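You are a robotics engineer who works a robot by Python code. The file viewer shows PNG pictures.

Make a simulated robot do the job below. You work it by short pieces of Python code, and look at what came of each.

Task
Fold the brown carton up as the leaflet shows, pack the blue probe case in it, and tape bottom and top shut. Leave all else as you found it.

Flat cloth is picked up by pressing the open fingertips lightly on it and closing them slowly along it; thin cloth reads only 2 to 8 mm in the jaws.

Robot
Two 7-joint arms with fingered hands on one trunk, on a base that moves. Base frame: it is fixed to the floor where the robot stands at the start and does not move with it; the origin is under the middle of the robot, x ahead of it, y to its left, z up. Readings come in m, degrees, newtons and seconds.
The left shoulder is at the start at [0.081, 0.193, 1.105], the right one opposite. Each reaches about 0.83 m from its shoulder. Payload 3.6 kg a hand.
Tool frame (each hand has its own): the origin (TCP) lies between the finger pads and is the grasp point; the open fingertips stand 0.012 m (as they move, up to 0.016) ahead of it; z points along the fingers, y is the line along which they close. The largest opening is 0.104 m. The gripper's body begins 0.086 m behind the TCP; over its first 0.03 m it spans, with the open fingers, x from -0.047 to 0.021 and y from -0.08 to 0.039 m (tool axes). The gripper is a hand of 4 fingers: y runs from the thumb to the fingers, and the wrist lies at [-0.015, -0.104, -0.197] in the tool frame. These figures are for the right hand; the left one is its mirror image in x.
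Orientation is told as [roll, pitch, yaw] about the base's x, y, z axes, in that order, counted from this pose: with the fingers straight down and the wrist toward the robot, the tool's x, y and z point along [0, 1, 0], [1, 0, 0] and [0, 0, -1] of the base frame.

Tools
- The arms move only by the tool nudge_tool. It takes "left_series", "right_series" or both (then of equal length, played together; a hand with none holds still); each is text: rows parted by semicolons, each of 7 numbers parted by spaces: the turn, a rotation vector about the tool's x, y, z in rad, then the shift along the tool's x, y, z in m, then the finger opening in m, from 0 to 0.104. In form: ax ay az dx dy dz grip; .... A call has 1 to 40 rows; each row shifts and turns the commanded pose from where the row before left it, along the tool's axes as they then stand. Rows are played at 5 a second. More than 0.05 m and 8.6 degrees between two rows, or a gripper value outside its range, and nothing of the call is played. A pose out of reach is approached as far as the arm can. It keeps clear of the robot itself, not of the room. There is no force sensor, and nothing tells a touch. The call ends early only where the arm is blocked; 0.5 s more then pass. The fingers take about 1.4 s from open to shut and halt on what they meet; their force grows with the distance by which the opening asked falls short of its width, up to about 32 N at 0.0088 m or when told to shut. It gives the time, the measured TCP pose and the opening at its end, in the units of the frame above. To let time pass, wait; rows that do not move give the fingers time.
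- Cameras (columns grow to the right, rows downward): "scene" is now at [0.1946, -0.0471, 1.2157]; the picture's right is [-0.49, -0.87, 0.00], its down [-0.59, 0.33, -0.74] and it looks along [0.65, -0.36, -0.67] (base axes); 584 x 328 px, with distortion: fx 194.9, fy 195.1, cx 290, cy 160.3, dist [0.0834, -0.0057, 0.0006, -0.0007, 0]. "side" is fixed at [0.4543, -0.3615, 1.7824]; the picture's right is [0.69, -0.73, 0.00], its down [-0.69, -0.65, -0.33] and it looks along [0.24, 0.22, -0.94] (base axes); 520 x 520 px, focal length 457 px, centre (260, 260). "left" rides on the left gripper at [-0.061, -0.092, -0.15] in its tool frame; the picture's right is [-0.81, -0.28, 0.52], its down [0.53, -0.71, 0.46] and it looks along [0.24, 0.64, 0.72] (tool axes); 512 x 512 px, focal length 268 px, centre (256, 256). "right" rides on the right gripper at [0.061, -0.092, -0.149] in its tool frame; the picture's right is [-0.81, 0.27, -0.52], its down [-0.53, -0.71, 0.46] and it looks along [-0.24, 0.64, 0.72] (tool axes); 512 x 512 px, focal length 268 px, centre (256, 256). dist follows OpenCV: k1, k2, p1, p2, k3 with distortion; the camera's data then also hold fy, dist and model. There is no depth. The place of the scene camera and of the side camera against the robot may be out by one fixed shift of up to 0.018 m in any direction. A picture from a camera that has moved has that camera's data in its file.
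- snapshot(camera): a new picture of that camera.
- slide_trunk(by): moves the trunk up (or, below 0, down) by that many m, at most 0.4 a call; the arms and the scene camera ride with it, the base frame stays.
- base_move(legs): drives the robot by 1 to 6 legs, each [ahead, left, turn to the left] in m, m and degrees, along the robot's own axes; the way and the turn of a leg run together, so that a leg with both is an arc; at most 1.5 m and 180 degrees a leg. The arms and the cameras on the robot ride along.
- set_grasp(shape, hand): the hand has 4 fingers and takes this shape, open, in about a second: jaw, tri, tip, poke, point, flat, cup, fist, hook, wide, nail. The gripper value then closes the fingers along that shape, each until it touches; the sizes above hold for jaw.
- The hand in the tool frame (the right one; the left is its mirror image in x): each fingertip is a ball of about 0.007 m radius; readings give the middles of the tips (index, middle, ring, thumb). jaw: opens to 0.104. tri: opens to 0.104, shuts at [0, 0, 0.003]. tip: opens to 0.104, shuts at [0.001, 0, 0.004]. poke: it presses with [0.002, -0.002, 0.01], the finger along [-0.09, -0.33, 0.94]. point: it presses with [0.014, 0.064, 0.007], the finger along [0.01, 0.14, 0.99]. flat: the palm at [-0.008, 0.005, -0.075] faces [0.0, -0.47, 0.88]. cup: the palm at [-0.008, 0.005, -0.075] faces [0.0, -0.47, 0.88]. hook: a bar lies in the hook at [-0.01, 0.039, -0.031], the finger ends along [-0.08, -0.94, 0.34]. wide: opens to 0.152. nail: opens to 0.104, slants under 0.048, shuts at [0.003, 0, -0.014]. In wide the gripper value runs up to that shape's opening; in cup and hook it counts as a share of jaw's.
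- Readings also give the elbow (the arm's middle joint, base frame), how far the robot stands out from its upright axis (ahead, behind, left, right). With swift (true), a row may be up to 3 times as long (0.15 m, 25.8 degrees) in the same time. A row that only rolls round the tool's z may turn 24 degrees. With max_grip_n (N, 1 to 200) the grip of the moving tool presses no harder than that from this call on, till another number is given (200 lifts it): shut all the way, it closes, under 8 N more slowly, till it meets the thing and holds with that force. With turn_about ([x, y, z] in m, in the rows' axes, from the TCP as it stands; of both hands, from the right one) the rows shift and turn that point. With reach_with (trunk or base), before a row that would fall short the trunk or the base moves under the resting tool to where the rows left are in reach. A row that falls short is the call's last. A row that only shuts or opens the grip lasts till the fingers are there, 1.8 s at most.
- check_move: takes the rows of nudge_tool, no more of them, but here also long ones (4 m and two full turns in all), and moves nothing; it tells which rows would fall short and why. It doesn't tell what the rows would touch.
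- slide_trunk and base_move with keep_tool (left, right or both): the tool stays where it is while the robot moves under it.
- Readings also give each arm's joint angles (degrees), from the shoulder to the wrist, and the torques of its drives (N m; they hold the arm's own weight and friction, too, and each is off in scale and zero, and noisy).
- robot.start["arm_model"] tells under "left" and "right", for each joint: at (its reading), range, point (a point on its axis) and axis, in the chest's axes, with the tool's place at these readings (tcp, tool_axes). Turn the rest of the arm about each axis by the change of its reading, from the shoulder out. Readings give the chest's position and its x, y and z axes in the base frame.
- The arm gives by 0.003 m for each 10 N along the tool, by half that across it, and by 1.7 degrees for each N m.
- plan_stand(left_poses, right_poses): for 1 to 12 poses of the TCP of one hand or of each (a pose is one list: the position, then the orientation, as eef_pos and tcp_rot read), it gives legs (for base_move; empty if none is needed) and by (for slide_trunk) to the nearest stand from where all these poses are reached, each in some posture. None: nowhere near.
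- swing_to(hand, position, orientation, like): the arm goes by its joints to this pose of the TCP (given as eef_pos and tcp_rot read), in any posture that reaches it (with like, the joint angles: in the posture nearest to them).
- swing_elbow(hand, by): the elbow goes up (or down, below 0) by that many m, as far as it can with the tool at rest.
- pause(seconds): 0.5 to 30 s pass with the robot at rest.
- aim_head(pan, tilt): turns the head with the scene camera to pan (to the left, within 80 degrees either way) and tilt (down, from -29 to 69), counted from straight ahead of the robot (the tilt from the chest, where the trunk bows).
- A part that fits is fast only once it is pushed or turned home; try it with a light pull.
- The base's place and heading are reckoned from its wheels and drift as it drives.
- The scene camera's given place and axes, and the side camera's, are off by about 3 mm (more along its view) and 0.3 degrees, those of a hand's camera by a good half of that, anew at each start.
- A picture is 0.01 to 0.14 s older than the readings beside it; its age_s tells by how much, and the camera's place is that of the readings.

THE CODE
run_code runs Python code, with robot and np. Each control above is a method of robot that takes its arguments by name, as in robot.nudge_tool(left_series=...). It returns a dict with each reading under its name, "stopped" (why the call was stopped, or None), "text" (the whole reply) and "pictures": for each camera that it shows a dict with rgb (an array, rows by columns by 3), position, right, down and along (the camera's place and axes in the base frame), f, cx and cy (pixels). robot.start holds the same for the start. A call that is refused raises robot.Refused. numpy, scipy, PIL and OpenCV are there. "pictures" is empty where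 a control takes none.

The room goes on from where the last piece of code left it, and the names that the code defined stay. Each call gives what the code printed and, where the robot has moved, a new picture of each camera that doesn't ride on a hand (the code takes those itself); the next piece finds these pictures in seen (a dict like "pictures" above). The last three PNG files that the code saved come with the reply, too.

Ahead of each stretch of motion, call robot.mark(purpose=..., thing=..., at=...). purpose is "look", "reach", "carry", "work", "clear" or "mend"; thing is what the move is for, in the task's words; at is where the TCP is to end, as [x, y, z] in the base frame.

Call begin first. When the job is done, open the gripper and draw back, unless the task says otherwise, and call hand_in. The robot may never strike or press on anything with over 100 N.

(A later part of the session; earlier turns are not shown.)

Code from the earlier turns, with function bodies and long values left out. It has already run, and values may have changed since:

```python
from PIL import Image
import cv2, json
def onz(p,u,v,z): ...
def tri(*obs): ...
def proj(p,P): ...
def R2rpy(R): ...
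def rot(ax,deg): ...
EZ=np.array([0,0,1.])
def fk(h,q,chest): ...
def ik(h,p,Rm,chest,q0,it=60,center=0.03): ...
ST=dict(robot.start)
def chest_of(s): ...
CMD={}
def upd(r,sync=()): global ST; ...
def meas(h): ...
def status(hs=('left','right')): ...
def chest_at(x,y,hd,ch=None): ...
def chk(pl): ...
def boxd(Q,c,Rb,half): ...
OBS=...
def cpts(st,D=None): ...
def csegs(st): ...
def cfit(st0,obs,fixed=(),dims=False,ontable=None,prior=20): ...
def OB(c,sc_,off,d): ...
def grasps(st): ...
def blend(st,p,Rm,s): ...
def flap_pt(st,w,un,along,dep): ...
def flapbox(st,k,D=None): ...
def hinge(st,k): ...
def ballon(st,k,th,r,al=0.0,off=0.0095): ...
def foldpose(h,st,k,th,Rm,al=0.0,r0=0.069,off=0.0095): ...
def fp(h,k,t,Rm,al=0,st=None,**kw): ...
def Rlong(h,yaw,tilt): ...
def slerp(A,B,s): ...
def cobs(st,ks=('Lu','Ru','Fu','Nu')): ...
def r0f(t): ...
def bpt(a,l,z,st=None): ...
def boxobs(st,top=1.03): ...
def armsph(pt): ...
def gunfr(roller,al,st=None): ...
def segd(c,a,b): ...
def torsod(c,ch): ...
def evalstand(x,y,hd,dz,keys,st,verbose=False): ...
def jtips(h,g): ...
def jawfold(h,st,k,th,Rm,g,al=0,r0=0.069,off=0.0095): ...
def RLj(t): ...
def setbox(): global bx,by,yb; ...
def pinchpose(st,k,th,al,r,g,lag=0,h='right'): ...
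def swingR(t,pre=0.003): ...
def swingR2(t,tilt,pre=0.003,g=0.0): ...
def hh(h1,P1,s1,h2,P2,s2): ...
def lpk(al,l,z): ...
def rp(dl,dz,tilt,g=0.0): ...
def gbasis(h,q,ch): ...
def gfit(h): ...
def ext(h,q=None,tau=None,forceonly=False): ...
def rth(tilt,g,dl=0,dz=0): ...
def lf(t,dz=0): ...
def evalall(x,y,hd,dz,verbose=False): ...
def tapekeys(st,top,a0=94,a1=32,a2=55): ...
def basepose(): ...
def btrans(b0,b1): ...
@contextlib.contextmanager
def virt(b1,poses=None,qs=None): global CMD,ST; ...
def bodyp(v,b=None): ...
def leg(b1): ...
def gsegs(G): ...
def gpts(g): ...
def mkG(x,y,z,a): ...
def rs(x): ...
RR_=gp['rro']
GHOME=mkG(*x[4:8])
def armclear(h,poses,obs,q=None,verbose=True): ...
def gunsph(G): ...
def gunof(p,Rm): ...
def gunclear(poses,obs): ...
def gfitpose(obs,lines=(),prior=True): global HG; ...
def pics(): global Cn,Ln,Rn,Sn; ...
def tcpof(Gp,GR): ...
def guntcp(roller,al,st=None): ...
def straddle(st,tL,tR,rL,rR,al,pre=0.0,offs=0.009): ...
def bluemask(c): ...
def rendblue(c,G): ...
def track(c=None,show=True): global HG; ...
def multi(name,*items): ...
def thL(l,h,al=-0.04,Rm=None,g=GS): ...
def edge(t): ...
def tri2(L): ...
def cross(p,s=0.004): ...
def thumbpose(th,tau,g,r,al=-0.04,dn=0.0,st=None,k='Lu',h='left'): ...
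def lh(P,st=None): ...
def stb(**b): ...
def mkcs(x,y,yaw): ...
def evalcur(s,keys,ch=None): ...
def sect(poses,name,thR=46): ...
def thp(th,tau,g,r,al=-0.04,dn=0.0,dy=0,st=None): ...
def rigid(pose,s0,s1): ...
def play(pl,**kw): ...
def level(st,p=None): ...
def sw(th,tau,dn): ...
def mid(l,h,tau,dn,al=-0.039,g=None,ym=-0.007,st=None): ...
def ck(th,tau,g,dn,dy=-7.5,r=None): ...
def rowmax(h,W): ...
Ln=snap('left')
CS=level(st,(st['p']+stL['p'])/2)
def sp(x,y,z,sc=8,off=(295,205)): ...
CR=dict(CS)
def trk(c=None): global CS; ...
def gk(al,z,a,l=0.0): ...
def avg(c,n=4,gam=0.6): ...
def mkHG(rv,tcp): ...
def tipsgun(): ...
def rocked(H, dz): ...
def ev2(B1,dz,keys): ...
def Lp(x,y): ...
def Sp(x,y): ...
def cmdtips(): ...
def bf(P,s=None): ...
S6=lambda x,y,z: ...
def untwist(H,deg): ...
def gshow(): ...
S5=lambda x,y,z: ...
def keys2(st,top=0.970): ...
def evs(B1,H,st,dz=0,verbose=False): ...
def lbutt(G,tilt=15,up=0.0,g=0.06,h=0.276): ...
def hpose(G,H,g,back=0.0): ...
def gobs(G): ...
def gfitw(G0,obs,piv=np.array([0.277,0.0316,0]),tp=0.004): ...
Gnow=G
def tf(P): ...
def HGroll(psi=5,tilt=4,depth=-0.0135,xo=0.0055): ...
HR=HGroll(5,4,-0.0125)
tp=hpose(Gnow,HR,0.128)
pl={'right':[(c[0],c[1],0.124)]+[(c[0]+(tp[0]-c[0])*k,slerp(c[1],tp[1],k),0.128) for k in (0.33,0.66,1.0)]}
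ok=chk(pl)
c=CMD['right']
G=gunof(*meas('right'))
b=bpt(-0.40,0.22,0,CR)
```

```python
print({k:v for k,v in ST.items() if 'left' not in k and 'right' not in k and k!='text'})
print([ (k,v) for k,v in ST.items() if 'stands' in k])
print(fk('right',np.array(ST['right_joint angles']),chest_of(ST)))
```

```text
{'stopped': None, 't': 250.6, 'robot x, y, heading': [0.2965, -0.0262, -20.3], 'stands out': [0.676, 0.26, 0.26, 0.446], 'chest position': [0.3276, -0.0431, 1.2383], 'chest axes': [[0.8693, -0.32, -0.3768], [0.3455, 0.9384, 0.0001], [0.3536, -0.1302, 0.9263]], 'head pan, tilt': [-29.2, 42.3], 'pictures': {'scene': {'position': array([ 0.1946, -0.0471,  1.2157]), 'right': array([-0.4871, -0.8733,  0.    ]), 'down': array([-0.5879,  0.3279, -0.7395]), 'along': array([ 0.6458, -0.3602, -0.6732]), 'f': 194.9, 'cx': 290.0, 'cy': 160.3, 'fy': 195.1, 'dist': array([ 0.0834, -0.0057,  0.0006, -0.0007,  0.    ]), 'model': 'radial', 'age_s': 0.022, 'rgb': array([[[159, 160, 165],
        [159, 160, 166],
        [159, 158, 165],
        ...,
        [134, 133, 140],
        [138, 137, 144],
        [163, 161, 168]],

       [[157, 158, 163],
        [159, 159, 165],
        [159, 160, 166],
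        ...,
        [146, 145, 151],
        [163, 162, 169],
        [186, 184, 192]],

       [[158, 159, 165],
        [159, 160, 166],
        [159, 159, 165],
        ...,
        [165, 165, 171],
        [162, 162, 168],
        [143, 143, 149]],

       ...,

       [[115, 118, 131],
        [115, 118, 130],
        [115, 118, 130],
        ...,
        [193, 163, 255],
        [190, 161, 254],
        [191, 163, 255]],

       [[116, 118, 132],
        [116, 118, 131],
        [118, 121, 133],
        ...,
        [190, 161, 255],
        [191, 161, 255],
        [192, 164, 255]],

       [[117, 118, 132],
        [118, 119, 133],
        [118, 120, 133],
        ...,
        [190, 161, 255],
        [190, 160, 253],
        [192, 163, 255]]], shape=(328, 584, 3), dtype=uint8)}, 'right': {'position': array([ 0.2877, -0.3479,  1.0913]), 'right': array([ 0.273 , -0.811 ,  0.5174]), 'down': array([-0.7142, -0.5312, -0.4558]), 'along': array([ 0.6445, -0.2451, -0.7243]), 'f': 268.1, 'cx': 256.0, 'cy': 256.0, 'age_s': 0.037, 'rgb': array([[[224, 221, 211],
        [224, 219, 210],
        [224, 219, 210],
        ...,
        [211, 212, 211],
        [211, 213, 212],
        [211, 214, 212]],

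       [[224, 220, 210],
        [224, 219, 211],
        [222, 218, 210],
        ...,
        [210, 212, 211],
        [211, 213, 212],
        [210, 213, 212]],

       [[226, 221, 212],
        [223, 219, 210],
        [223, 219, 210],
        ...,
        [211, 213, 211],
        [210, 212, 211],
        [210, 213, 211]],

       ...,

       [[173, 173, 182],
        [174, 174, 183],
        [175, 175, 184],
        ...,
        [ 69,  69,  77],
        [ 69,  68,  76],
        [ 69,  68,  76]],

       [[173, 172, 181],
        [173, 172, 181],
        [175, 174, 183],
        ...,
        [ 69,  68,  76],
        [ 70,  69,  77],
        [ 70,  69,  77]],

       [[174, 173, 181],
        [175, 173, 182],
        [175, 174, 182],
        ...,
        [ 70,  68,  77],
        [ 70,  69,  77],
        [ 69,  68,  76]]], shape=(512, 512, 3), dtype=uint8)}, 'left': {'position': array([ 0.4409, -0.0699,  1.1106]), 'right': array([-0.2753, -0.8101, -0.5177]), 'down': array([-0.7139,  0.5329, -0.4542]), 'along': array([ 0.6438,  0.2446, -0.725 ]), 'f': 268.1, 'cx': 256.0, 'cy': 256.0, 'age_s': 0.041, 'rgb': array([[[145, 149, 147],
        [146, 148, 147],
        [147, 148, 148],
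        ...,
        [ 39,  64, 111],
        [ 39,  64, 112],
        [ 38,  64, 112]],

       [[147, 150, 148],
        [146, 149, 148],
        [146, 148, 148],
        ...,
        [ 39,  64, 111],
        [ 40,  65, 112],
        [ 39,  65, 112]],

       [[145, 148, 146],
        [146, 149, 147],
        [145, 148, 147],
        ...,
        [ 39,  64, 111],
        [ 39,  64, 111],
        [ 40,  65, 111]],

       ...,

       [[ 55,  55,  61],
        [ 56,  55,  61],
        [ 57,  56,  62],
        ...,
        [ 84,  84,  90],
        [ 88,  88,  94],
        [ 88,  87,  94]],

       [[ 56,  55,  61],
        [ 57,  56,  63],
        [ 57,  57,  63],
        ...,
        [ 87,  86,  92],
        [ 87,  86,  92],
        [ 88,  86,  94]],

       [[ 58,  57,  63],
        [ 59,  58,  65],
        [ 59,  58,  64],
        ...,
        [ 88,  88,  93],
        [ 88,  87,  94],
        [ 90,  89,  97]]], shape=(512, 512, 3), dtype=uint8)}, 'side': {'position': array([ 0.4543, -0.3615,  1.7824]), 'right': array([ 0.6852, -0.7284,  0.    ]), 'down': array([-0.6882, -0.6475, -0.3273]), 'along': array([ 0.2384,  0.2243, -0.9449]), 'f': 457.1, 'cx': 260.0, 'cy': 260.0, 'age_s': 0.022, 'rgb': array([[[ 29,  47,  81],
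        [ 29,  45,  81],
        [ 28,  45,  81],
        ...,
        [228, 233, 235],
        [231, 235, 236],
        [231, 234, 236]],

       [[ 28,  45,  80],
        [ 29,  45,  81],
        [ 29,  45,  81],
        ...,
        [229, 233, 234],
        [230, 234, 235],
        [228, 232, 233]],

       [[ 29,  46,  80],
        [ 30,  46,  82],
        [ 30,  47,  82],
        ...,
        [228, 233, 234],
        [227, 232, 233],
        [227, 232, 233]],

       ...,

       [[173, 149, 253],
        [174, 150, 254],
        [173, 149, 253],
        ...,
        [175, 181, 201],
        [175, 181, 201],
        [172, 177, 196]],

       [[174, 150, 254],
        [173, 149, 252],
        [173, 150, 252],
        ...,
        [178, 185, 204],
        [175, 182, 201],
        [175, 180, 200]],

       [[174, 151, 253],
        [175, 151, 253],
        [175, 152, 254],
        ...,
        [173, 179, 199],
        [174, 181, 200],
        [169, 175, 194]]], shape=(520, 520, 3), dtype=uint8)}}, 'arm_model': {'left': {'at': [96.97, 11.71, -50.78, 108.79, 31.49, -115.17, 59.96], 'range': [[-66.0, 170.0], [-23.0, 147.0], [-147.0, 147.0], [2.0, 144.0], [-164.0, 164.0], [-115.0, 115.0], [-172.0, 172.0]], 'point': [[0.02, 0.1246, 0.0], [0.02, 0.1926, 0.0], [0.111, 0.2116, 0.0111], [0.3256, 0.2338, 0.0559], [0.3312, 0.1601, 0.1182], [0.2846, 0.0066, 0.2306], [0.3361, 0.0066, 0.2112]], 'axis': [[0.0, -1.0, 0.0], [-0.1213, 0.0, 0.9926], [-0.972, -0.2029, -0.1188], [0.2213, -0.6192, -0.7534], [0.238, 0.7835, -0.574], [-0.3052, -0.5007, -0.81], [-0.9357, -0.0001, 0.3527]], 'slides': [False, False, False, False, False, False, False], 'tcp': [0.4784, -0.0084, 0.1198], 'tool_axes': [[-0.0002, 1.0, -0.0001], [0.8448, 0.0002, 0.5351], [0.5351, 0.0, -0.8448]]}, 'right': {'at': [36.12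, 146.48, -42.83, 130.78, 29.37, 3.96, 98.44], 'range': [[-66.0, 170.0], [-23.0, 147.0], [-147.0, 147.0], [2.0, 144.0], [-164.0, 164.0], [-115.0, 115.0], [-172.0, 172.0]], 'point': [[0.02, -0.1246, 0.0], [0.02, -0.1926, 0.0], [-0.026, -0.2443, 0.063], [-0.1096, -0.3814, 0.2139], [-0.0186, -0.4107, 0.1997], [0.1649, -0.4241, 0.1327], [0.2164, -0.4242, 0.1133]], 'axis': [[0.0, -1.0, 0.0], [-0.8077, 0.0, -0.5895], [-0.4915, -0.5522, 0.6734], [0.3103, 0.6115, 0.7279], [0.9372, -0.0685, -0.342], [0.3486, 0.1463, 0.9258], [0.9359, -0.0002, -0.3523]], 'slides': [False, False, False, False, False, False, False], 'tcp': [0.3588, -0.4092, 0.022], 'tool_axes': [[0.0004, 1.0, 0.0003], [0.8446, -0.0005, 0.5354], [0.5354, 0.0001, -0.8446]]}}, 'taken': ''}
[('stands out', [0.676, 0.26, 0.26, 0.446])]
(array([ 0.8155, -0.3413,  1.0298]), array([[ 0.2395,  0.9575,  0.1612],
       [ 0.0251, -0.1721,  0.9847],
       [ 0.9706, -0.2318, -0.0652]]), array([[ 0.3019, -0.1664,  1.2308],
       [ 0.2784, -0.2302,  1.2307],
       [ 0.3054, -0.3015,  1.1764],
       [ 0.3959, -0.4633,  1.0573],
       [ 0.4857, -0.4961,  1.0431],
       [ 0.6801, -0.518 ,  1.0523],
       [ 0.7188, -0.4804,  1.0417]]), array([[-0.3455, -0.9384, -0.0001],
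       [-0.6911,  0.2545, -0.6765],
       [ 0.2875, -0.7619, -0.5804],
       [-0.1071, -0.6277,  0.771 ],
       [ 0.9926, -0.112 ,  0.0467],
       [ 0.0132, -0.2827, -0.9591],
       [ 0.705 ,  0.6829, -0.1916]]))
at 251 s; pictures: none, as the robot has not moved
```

```python
for k in ('pictures','arm_model'): ST.pop(k,None) if k=='pictures' else None
print(OBS.keys())
```

```text
dict_keys(['table', 'teal', 'leaflet', 'case'])
at 251 s; pictures: none, as the robot has not moved
```

```python
def ownclear(G,pt,ptl=None):
    c,r=gunsph(G)
    d=min((segd(c,pt[1],pt[3])-r).min()-0.06,(segd(c,pt[0],pt[1])-r).min()-0.075,(segd(c,pt[3],pt[4])-r).min()-0.055)
    return d
print(segd(np.array([[0,0,0.],[1,1,1]]),np.array([0,0,1.]),np.array([0,0,2.])))
```

```text
[1.     1.4142]
at 251 s; pictures: none, as the robot has not moved
```

```python
import time
e_=0.1335
def KS(st,which,top=0.970):
    far=[(bpt(e_,0,top-0.056,st),116),(bpt(e_,0,top,st),113),(bpt(0.11,0,top+RR_,st),105),(bpt(0.01,0,top+RR_,st),92)]
    near=[(bpt(-0.03,0,top+RR_,st),80),(bpt(-0.12,0,top+RR_,st),50),(bpt(-e_,0,top,st),40),(bpt(-e_,0,top-0.056,st),38),(bpt(-e_,0,top-0.056,st),62)]
    return dict(far=far,near=near,all=far+near)[which]
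def ev2(B1,H,st,which,dz=0,verbose=False,lal=(-0.07,0.05)):
    ch=chest_at(*B1);ch=(ch[0],ch[1]+[0,0,dz]);q=np.array([70.,35,-30,65,110,-68,36]);E=[];M=[];D=[];EL=[];CL=[];OW=[]
    for ro,a in KS(st,which):
        Gp,GR=gunfr(ro,a,st);Rm=GR@H['R'].T;p=Gp-Rm@H['p'];q,e,m,pt=ik('right',p,Rm,ch,q,24);E.append(e);M.append(m);EL.append(q[3])
        he=Gp+GR@[0.293,0.032,0];D.append(min(torsod(he,ch)[0],torsod(pt[5],ch)[0]-0.04,torsod(pt[3],ch)[0]-0.02))
        c=np.linspace(pt[5],pt[3],6);CL.append((boxd(c,*boxobs(st,0.97))-0.06).min());OW.append(ownclear(dict(p=Gp,R=GR),pt))
        if verbose:print(a,p.round(3),'e %.3f m %.0f'%(e,m),q.round(),'el',pt[3].round(2),'wr',pt[5].round(2),'torso %.2f box %.3f own %.3f'%(D[-1],CL[-1],OW[-1]))
    ML=[];ql=np.array([100.,10,-88,96,74,-55,10]);LE=[]
    for al in lal:
        p,Rm,g=mid(0,0.01,0,0,al,0.054,0,stc);ql,e,m,pt=ik('left',p,Rm,ch,ql,24);E.append(e);ML.append(m);LE.append(ql[3])
        if verbose:print('left',al,ql.round(),'e %.3f'%e,'el',pt[3].round(2),'wr',pt[5].round(2))
    return np.array([max(E),min(M),min(EL),min(D),min(CL),min(OW),min(ML),min(LE)])
stc=dict(CR);print(CR['p'],CS['p'])
t0=time.time();res=[]
for alb in (-0.32,-0.40,-0.46,-0.52,-0.58):
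  for lb in (-0.02,0.06,0.14,0.22,0.30,0.38):
    for hd in (-35,-20,-5,10):
        b=bpt(alb,lb,0,CR);v=ev2((b[0],b[1],hd),HR,CR,'near',lal=(0.03,))
        if v[0]<0.002 and v[5]>0.02 and v[3]>0.17: res.append((alb,lb,hd,v))
print(time.time()-t0)
for a in res: print(a[:3],a[3].round(3))
```

```text
[ 0.5772 -0.2902  0.916 ] [ 0.6041 -0.3019  0.916 ]
15.347338199615479
(-0.32, 0.38, -35) [ 0.     7.116 82.385  0.36   0.066  0.035 26.752 83.848]
(-0.32, 0.38, -20) [ 0.     3.837 85.008  0.337  0.06   0.023  6.688 66.861]
(-0.4, 0.22, -35) [  0.     25.509 100.298   0.212   0.094   0.024  38.589 105.411]
(-0.4, 0.3, -35) [ 0.    18.516 86.385  0.288  0.08   0.048 42.779 89.914]
(-0.4, 0.38, -35) [ 0.    11.029 66.724  0.365  0.073  0.059 27.056 68.843]
(-0.4, 0.38, -20) [ 0.     8.751 78.571  0.355  0.069  0.043  2.614 44.165]
(-0.46, 0.22, -35) [ 0.    28.696 86.336  0.227  0.095  0.074 51.466 92.534]
(-0.46, 0.22, -20) [ 0.    26.401 98.781  0.236  0.097  0.034 33.471 75.707]
(-0.46, 0.3, -35) [ 0.    21.    71.439  0.3    0.085  0.081 41.254 76.384]
(-0.46, 0.3, -20) [ 0.    18.949 84.86   0.31   0.084  0.052 16.907 54.667]
(-0.46, 0.38, -35) [ 0.    12.79  47.438  0.376  0.083  0.077 23.688 51.824]
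(-0.52, 0.06, 10) [  0.      6.853 119.67    0.172   0.106   0.026   0.605  25.663]
(-0.52, 0.14, -35) [ 0.    31.252 79.635  0.198  0.103  0.11  55.264 88.736]
(-0.52, 0.14, -20) [ 0.    25.669 94.334  0.203  0.105  0.076 42.09  71.357]
(-0.52, 0.14, -5) [  0.     18.754 105.158   0.21    0.106   0.043  16.216  46.743]
(-0.52, 0.22, -35) [ 0.    29.878 68.729  0.254  0.096  0.121 52.474 76.722]
(-0.52, 0.22, -20) [ 0.    28.932 84.455  0.262  0.096  0.089 26.941 54.936]
(-0.52, 0.3, -35) [ 0.    22.531 50.252  0.32   0.093  0.11  36.594 58.104]
(-0.58, -0.02, -35) [ 0.    19.324 67.113  0.216  0.106  0.212 49.553 81.712]
(-0.58, -0.02, -20) [ 0.    27.117 84.963  0.21   0.106  0.18  43.274 64.979]
(-0.58, -0.02, -5) [ 0.    19.678 99.18   0.209  0.106  0.146 27.514 35.953]
(-0.58, 0.06, -35) [ 0.    23.774 65.133  0.216  0.106  0.179 50.902 78.176]
(-0.58, 0.06, -20) [ 0.    28.904 83.316  0.215  0.106  0.145 45.448 58.753]
(-0.58, 0.06, -5) [ 0.001 22.063 96.963  0.218  0.106  0.11   9.449 12.247]
(-0.58, 0.14, -35) [ 0.    26.931 57.768  0.243  0.105  0.168 51.431 69.928]
(-0.58, 0.14, -20) [ 0.    31.356 77.303  0.247  0.103  0.134 31.983 45.177]
(-0.58, 0.22, -35) [ 0.    28.922 42.26   0.29   0.101  0.149 45.328 55.355]
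at 251 s; pictures: none, as the robot has not moved
```

```python
CS=dict(CR);CS['b']=dict(CR['b'],Ru=-58,Lu=-58,Fu=-88,Nu=-88);setbox()
sg=[s_ for i,s_ in enumerate(csegs(CS))]
multi('a.png',(avg('side',4,1.0) if False else Sn,[],5,(180,250,380,440)))
multi('b.png',(Cn,[],6,(205,155,375,328)))
multi('c.png',(Ln,sg,4,(270,410,500,512)),(Rn,sg,3,(180,440,480,512)))
q=cpts(CS)
for k in ('Lu0','Lu1','Ru0','Ru1','Luh0','Luh1','Ruh0','Ruh1'): print(k,((proj(Sn,q[k])[0]-[180,250])*5).round(),((proj(Cn,q[k])[0]-[205,155])*6).round())
```

```text
Lu0 [725. 173.] [241. 136.]
Lu1 [178. 592.] [712. 673.]
Ru0 [228. 670.] [795. 599.]
Ru1 [777. 242.] [313. 102.]
Luh0 [585.  59.] [ 82. 316.]
Luh1 [ 72. 441.] [490. 959.]
Ruh0 [364. 855.] [920. 510.]
Ruh1 [889. 429.] [464.  98.]
at 251 s; pictures: a.png, b.png, c.png
```

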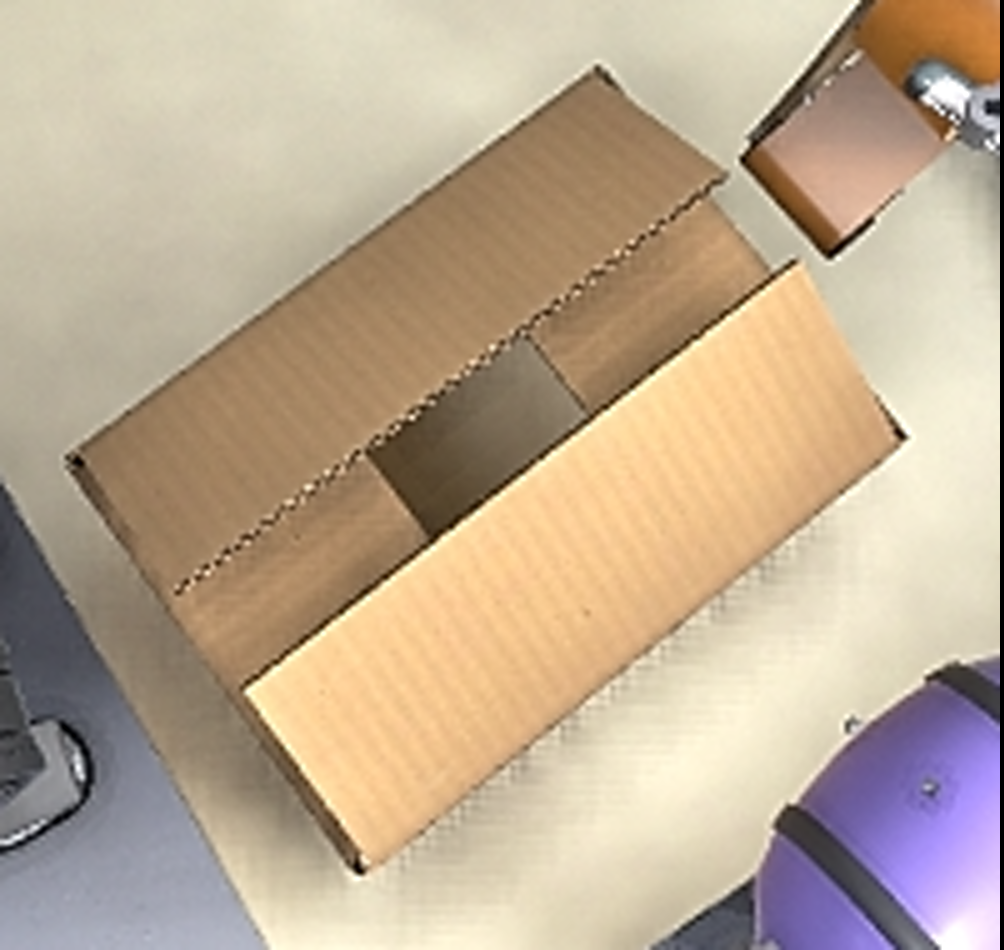

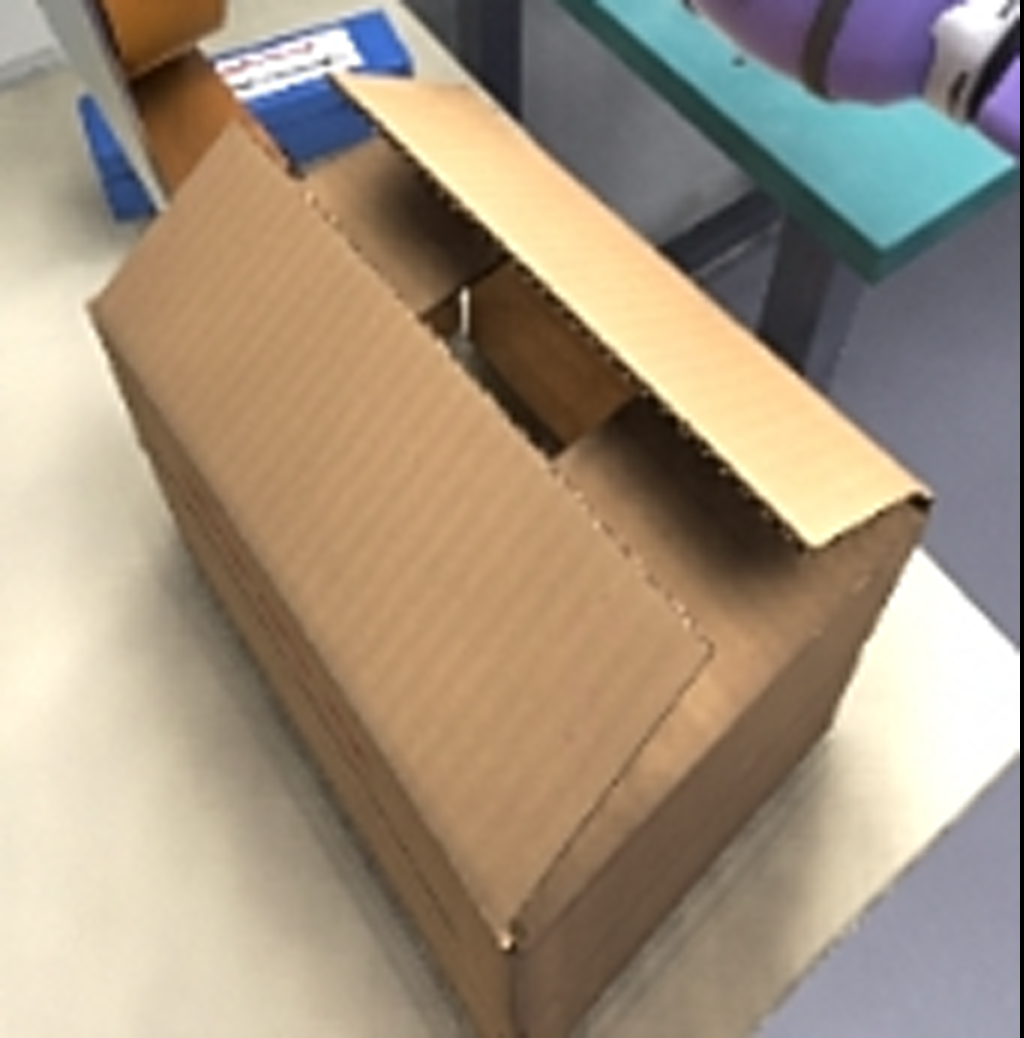

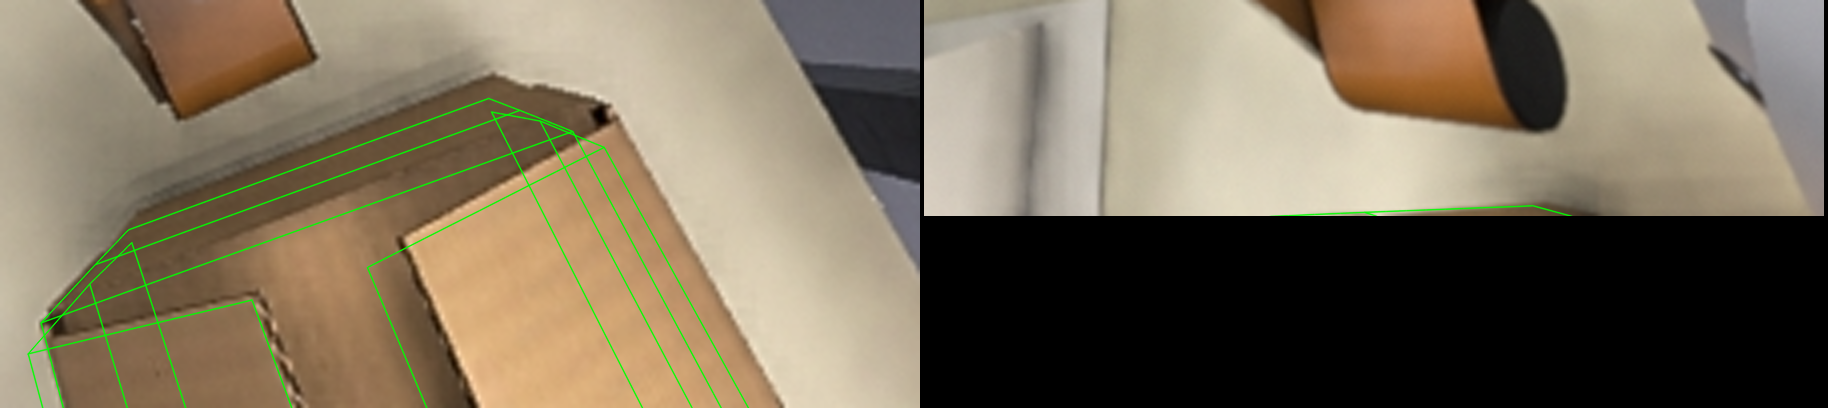

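```python
oS=OB(Sn,5,(180,250),dict(Lu0=(727,177),Lu1=(174,595),Ru0=(243,690),Ru1=(796,261),Luh0=(597,76),Luh1=(80,455),Ruh0=(370,868),Ruh1=(899,441)))
oC=OB(Cn,6,(205,155),dict(Lu0=(238,122),Lu1=(713,650),Ru0=(812,549),Ru1=(328,76),Luh0=(90,305),Luh1=(503,935),Ruh0=(917,494)))
oL=OB(Ln,4,(270,410),dict(Lu0=(262,293),Ru1=(402,239),Luh0=(50,338),Ruh1=(616,122)))
s1=cfit(CS,oS,ontable=0.916);s2=cfit(CS,oC,ontable=0.916);s3=cfit(CS,oS+oC+oL,ontable=0.916)
for s_ in (s1,s2,s3): print(bf(s_['p']))
```

```text
p [ 0.5756 -0.2958  0.9155] loc [-0.0205 -0.0381  0.9155] rpy [-0.  -0.  -9.9] phi 89.9 {'Ru': -54.2, 'Rd': -4.2, 'Fu': -88.0, 'Fd': -0.2, 'Lu': -53.0, 'Ld': -2.6, 'Nu': -88.0, 'Nd': 0.5}
res px [] rms 0.47 lowest 0.7795
p [ 0.5793 -0.2952  0.9157] loc [-0.0169 -0.0371  0.9157] rpy [ 0.1  0.  -9.2] phi 89.8 {'Ru': -52.2, 'Rd': -4.2, 'Fu': -88.0, 'Fd': -0.2, 'Lu': -54.0, 'Ld': -2.6, 'Nu': -88.0, 'Nd': 0.5}
res px [] rms 0.44 lowest 0.7798
p [ 0.5778 -0.2961  0.9152] loc [-0.0184 -0.0382  0.9152] rpy [ 0.   0.1 -9.7] phi 90.1 {'Ru': -53.0, 'Rd': -4.2, 'Fu': -88.0, 'Fd': -0.2, 'Lu': -53.4, 'Ld': -2.6, 'Nu': -88.0, 'Nd': 0.5}
res px [('Lu1', 1.7), ('Ru0', 1.6), ('Ru1', 1.9), ('Ruh0', 2.0), ('Ruh1', 1.8)] rms 1.33 lowest 0.779
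[-0.0007 -0.0058  0.9155]
[ 0.0029 -0.0046  0.9157]
[ 0.0015 -0.0058  0.9152]
at 251 s; pictures: none, as the robot has not moved
```

```python
CS=level(s3);CS['b']=dict(s3['b']);setbox()
c=CMD['left']
robot.mark(purpose='clear',thing='tape gun',at=[float(v) for v in c[0]])
r=play({'left':[(c[0]-[0,0,0.003],c[1],0.0),(c[0]-[0,0,0.003],c[1],0.054)]})
pics();status()
print(ST['right_fingertips'])
print(ext('left',forceonly=True),ext('right',forceonly=True))
G=gunof(*meas('right'))
multi('a.png',(Rn,gsegs(G),2,(0,150,450,512)))
multi('c.png',(Sn,gsegs(G),5,(327,191,467,331)),(Ln,gsegs(G),4,(220,265,400,450)))
```

```text
left pos [ 0.8155 -0.3306  1.1982] rpy [-13.8   5.7  -9.2] err mm [1.8 0.9 0.2] deg [-0.3 -0.   0.2] gap 0.0541
   q [126.5, 2.8, -79.7, 65.8, 71.2, -86.0, 78.8] tau [17.4, 1.48, 5.18, 0.74, -0.28, 0.3, -0.02]
right pos [ 0.8162 -0.3398  1.0287] rpy [ 86.3  13.5 -10.2] err mm [-0.9  0.3  1.3] deg [ 0.  -0.1  0.1] gap 0.0305
   q [64.7, 37.9, -37.4, 69.8, 124.2, -52.0, 20.8] tau [16.21, 6.92, 7.31, 3.31, 0.93, 0.32, 0.02]
t 252.5 base [0.2965, -0.0262, -20.3] chest [0.3273, -0.0429, 1.2383] [0.8694, -0.32, -0.3765]
[[0.0061, 0.0423, 0.0044], [-0.0105, 0.0247, 0.0043], [-0.0272, 0.0389, -0.0002], [-0.0005, -0.0098, 0.0033]]
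[ 0.15 -0.57 -0.5 ] [1.53 2.17 0.6 ]
at 253 s; pictures: scene, side, a.png, c.png
```

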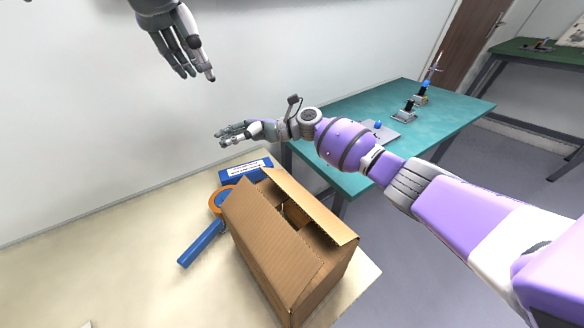

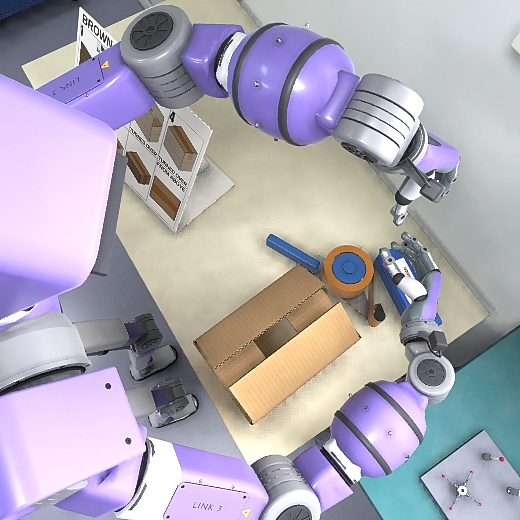

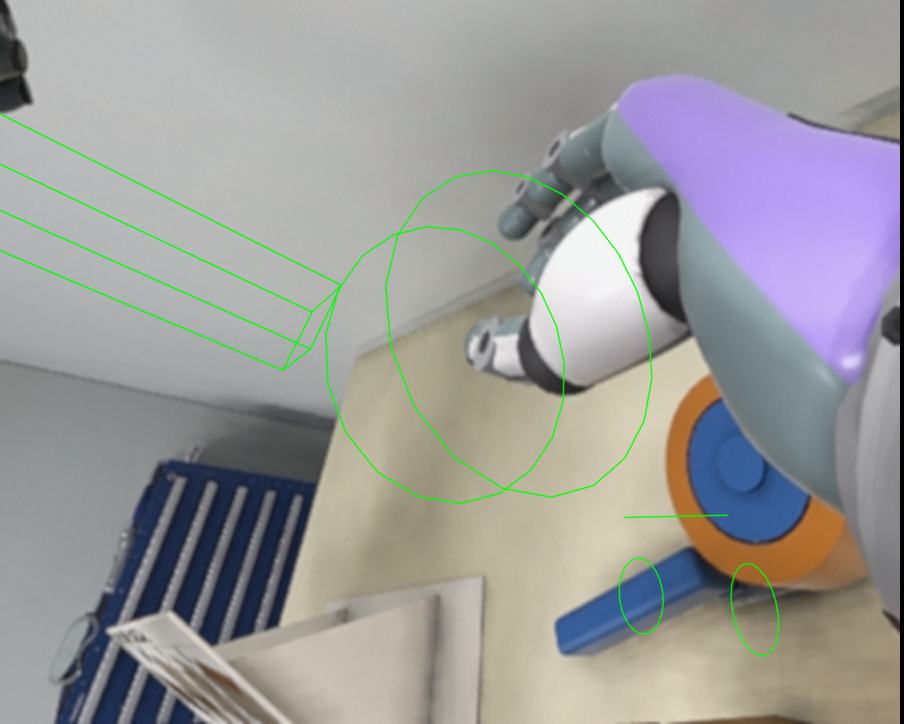

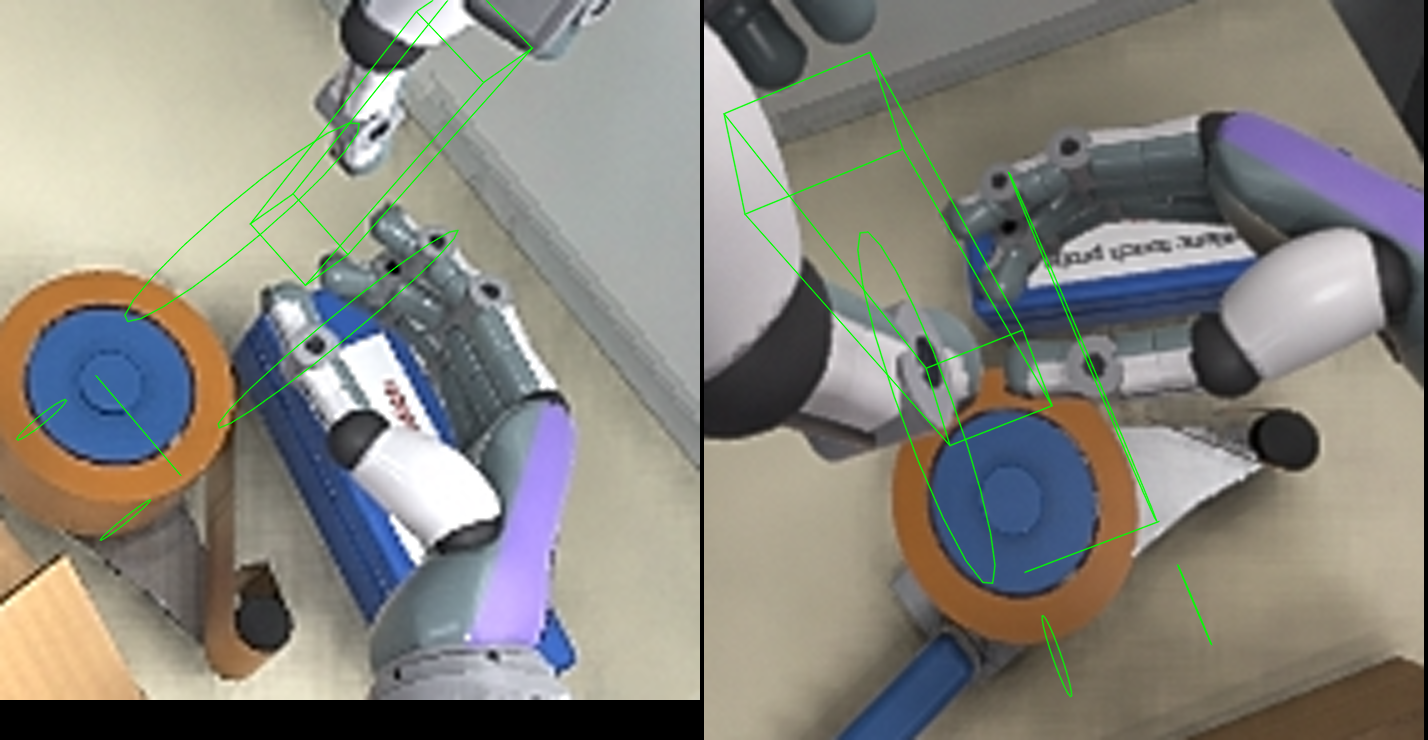

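```python
pics()
def obsegs(o):
    c,Rm,hf=o;S=[]
    P=lambda s:c+Rm@(hf*np.array(s))
    for a in (-1,1):
        for b in (-1,1):
            S+=[(P([-1,a,b]),P([1,a,b])),(P([a,-1,b]),P([a,1,b])),(P([a,b,-1]),P([a,b,1]))]
    return S
multi('a.png',(Sn,obsegs(OBS['case']),5,(255,215,455,345)))
multi('b.png',(Ln,[],4,(190,300,400,512)),(Cn,[],7,(165,145,285,275)))
multi('c.png',(Rn,[],4,(260,320,460,500)))
print(GHOME)
```

```text
{'p': array([ 0.8654, -0.2539,  0.807 ]), 'R': array([[ 0.0826,  0.9966, -0.    ],
       [ 0.9966, -0.0826, -0.    ],
       [ 0.    ,  0.    , -1.    ]])}
at 254 s; pictures: a.png, b.png, c.png
```

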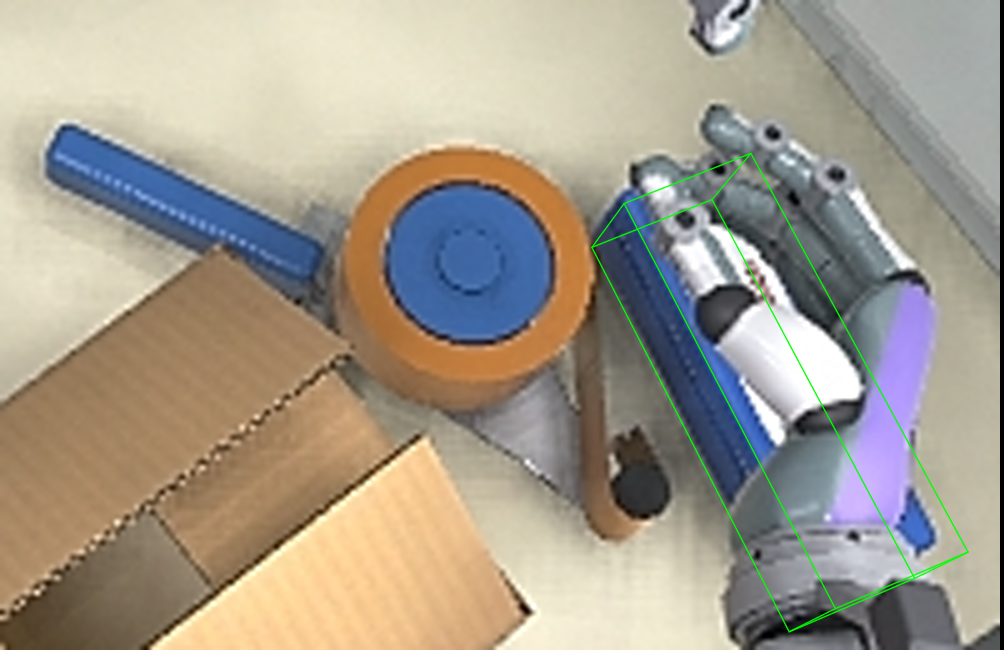

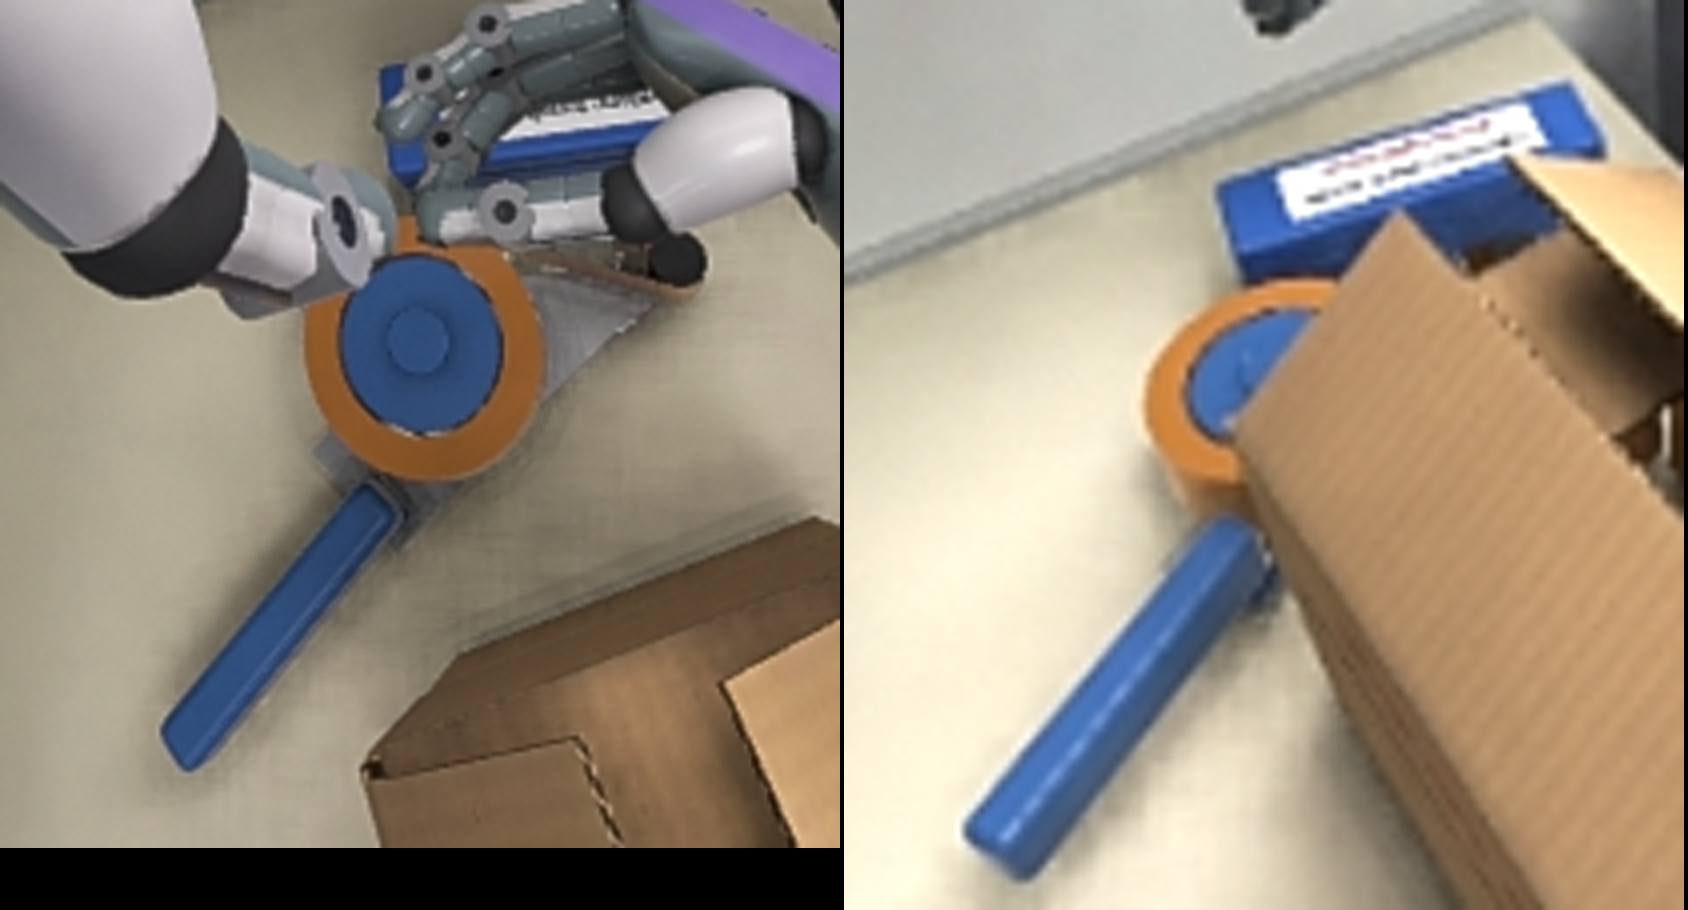

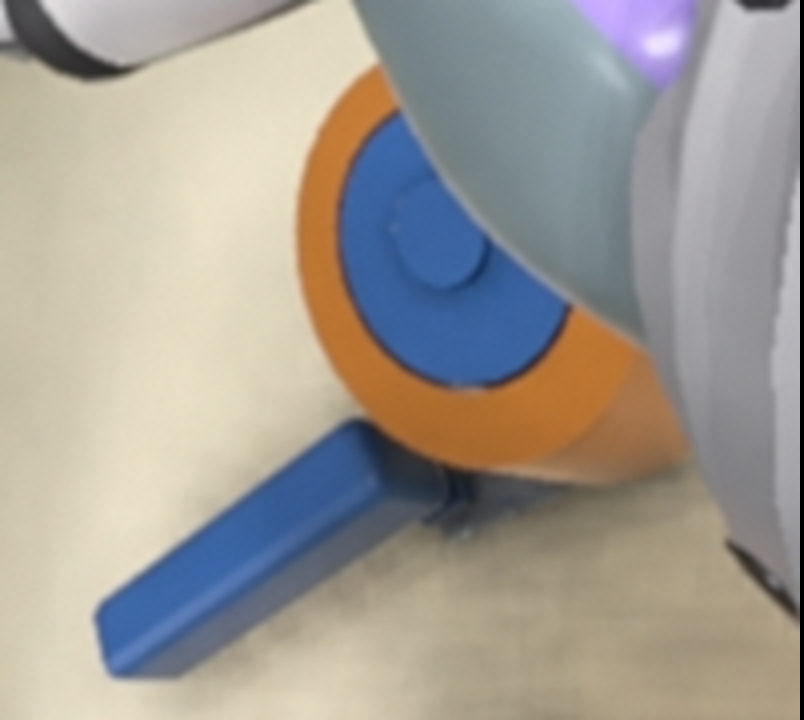

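```python
hub,e=tri((Sn,255+471/5,215+259/5),(Ln,190+417/4,300+341/4),(Rn,260+440/4,320+236/4));print(hub,e)
ro,e=tri((Sn,255+642/5,215+489/5),(Ln,190+678/4,300+259/4));print(ro,e)
d=hub-ro;print(np.linalg.norm(d[:2]))
yaw=np.degrees(np.arctan2(d[1],d[0]))+np.degrees(np.arctan2(0.0578,0.1049));print(yaw)
def gflat(hubxy,yawh):
    h=rot(EZ,yawh)@[1,0,0];b=np.cross(-EZ,h);Rm=np.stack([h,b,-EZ],1)
    return dict(p=np.r_[hubxy[:2],0.807]-Rm@[0.1049,0.0578,0],R=Rm)
GT=gflat(hub,yaw);print(GT)
for c,sc,off,P in ((Ln,4,(190,300),[(305,335),(546,350),(425,479)]),(Sn,5,(255,215),[(343,255),(596,270),(465,145)])):
    print([np.linalg.norm(onz(c,off[0]+u/sc,off[1]+v/sc,0.832)[:2]-onz(c,*proj(c,hub)[0],hub[2])[:2]).round(4) for u,v in P])
multi('a.png',(Sn,gsegs(GT),5,(255,215,455,345)),(Ln,gsegs(GT),4,(190,300,400,512)))
c,r=gunsph(GT)
for k,o in dict(OBS,box=boxobs(CS,1.02)).items(): print(k,(boxd(c,*o)-r).min())
print(bf(hub))
```

```text
[ 0.8174 -0.2921  0.8374] [0.0013311902911349544, 0.0020198424586530496, 0.0010206995781016116]
[ 0.7925 -0.4107  0.8204] [0.0011242240495914879, 0.0011242240495914822]
0.12111775119265711
106.98479664588001
{'p': array([ 0.7928, -0.4093,  0.807 ]), 'R': array([[-0.2921,  0.9564, -0.    ],
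       [ 0.9564,  0.2921, -0.    ],
       [ 0.    , -0.    , -1.    ]])}
[np.float64(0.0539), np.float64(0.0552), np.float64(0.0509)]
[np.float64(0.0554), np.float64(0.0543), np.float64(0.0537)]
table -0.003999999999999985
teal 0.16451501562219645
leaflet 0.18934559237777288
case 0.014570009432736397
box 0.0422217328834193
[0.2372 0.0377 0.8374]
at 254 s; pictures: a.png
```

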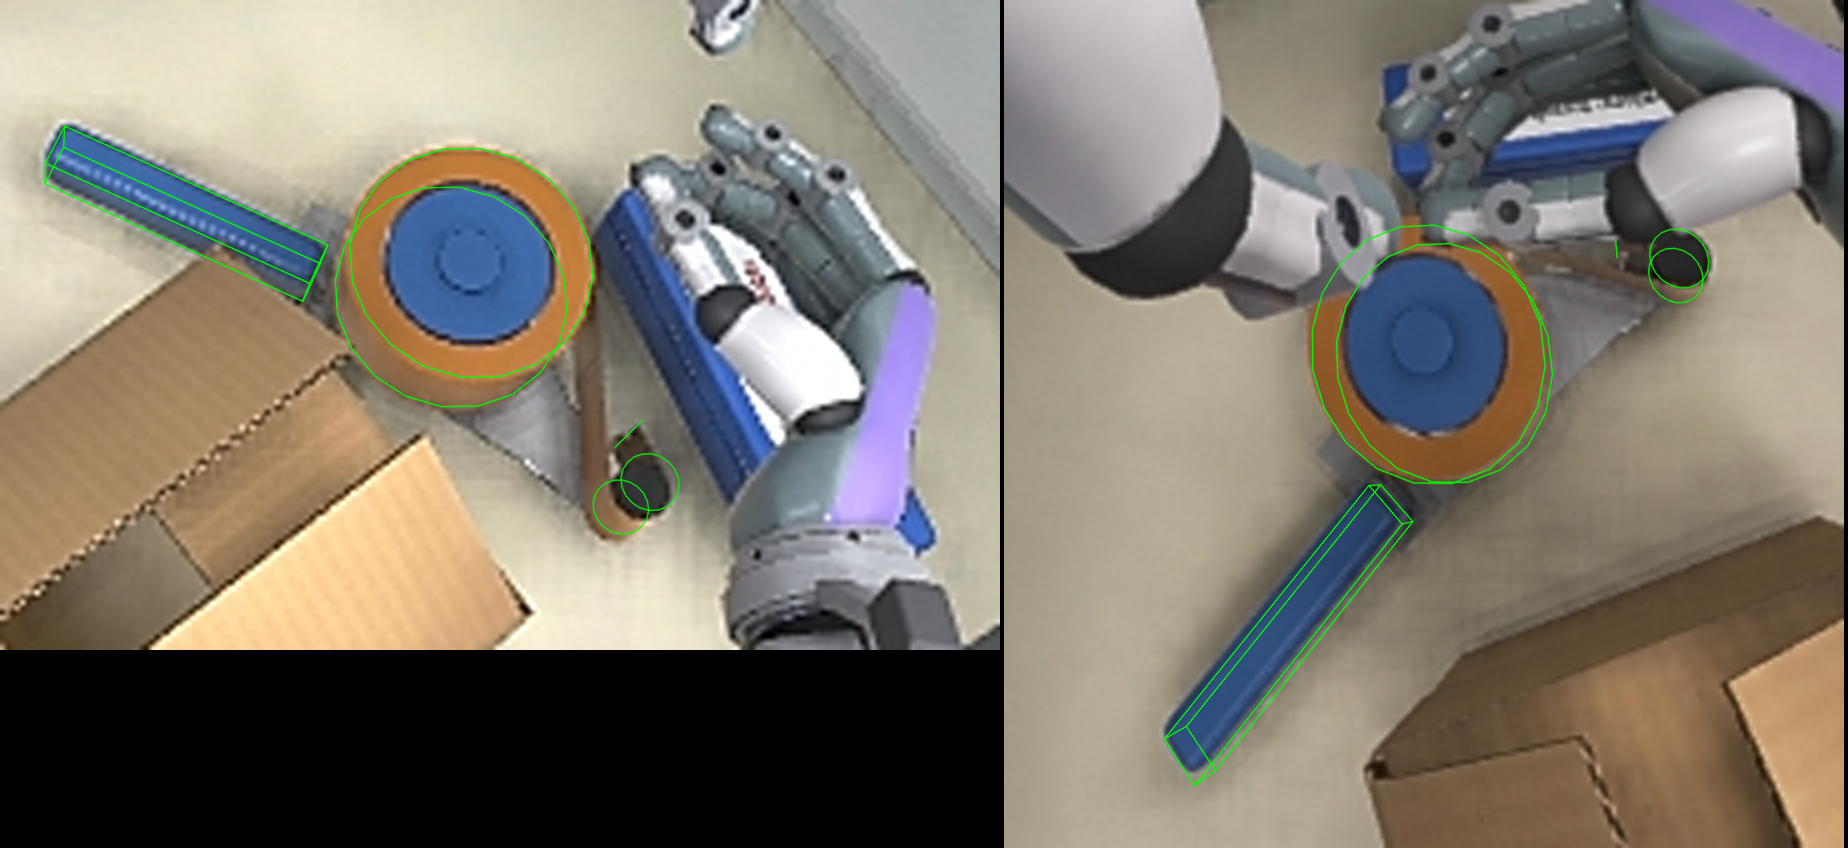

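```python
robot.mark(purpose='mend',thing='tape gun',at=[float(v) for v in CMD['right'][0]])
r=upd(robot.set_grasp(shape='hook',hand='right'));CMD['right'][2]=0.104
print(ST['right_finger_gap'],ST['right_fingertips'],ST['right_shape'])
def hview(c,h,x0=0.012,sc=5000,yr=(-0.09,0.10),zr=(-0.14,0.03)):
    # picture rectified on the plane x=x0 of the hand's tool frame: columns=y, rows=z
    p,Rm=meas(h);ys=np.arange(yr[0],yr[1],1/sc);zs=np.arange(zr[0],zr[1],1/sc);Y,Z=np.meshgrid(ys,zs)
    P=p+np.stack([np.full(Y.shape,x0),Y,Z],-1).reshape(-1,3)@Rm.T;uv=proj(c,P).reshape(*Y.shape,2).astype(np.float32)
    im=cv2.remap(np.asarray(c['rgb']).astype(np.uint8),uv[...,0]-0.5,uv[...,1]-0.5,cv2.INTER_CUBIC)
    for y in np.arange(-0.08,0.101,0.02):
        u=int((y-yr[0])*sc);cv2.line(im,(u,0),(u,im.shape[0]),(0,255,0) if abs(y)<1e-6 else (0,160,0),1);cv2.putText(im,'%d'%round(y*1000),(u+2,12),0,0.45,(255,0,0),1)
    for z in np.arange(-0.12,0.021,0.02):
        v=int((z-zr[0])*sc);cv2.line(im,(0,v),(im.shape[1],v),(0,255,0) if abs(z)<1e-6 else (0,160,0),1);cv2.putText(im,'%d'%round(z*1000),(2,v-2),0,0.45,(255,0,0),1)
    return im
pics()
Image.fromarray(np.hstack([hview(Ln,'right',sc=4500),hview(Sn,'right',sc=4500)])).save('a.png')
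multi('b.png',(Rn,[],2,(150,120,512,480)),(Cn,[],7,(195,90,315,170)))
```

```text
0.0398 [[0.0076, 0.0341, -0.0158], [-0.0105, 0.0387, -0.0098], [-0.028, 0.036, -0.0143], [0.0488, 0.0505, -0.0427]] hook
at 255 s; pictures: scene, side, a.png, b.png
```

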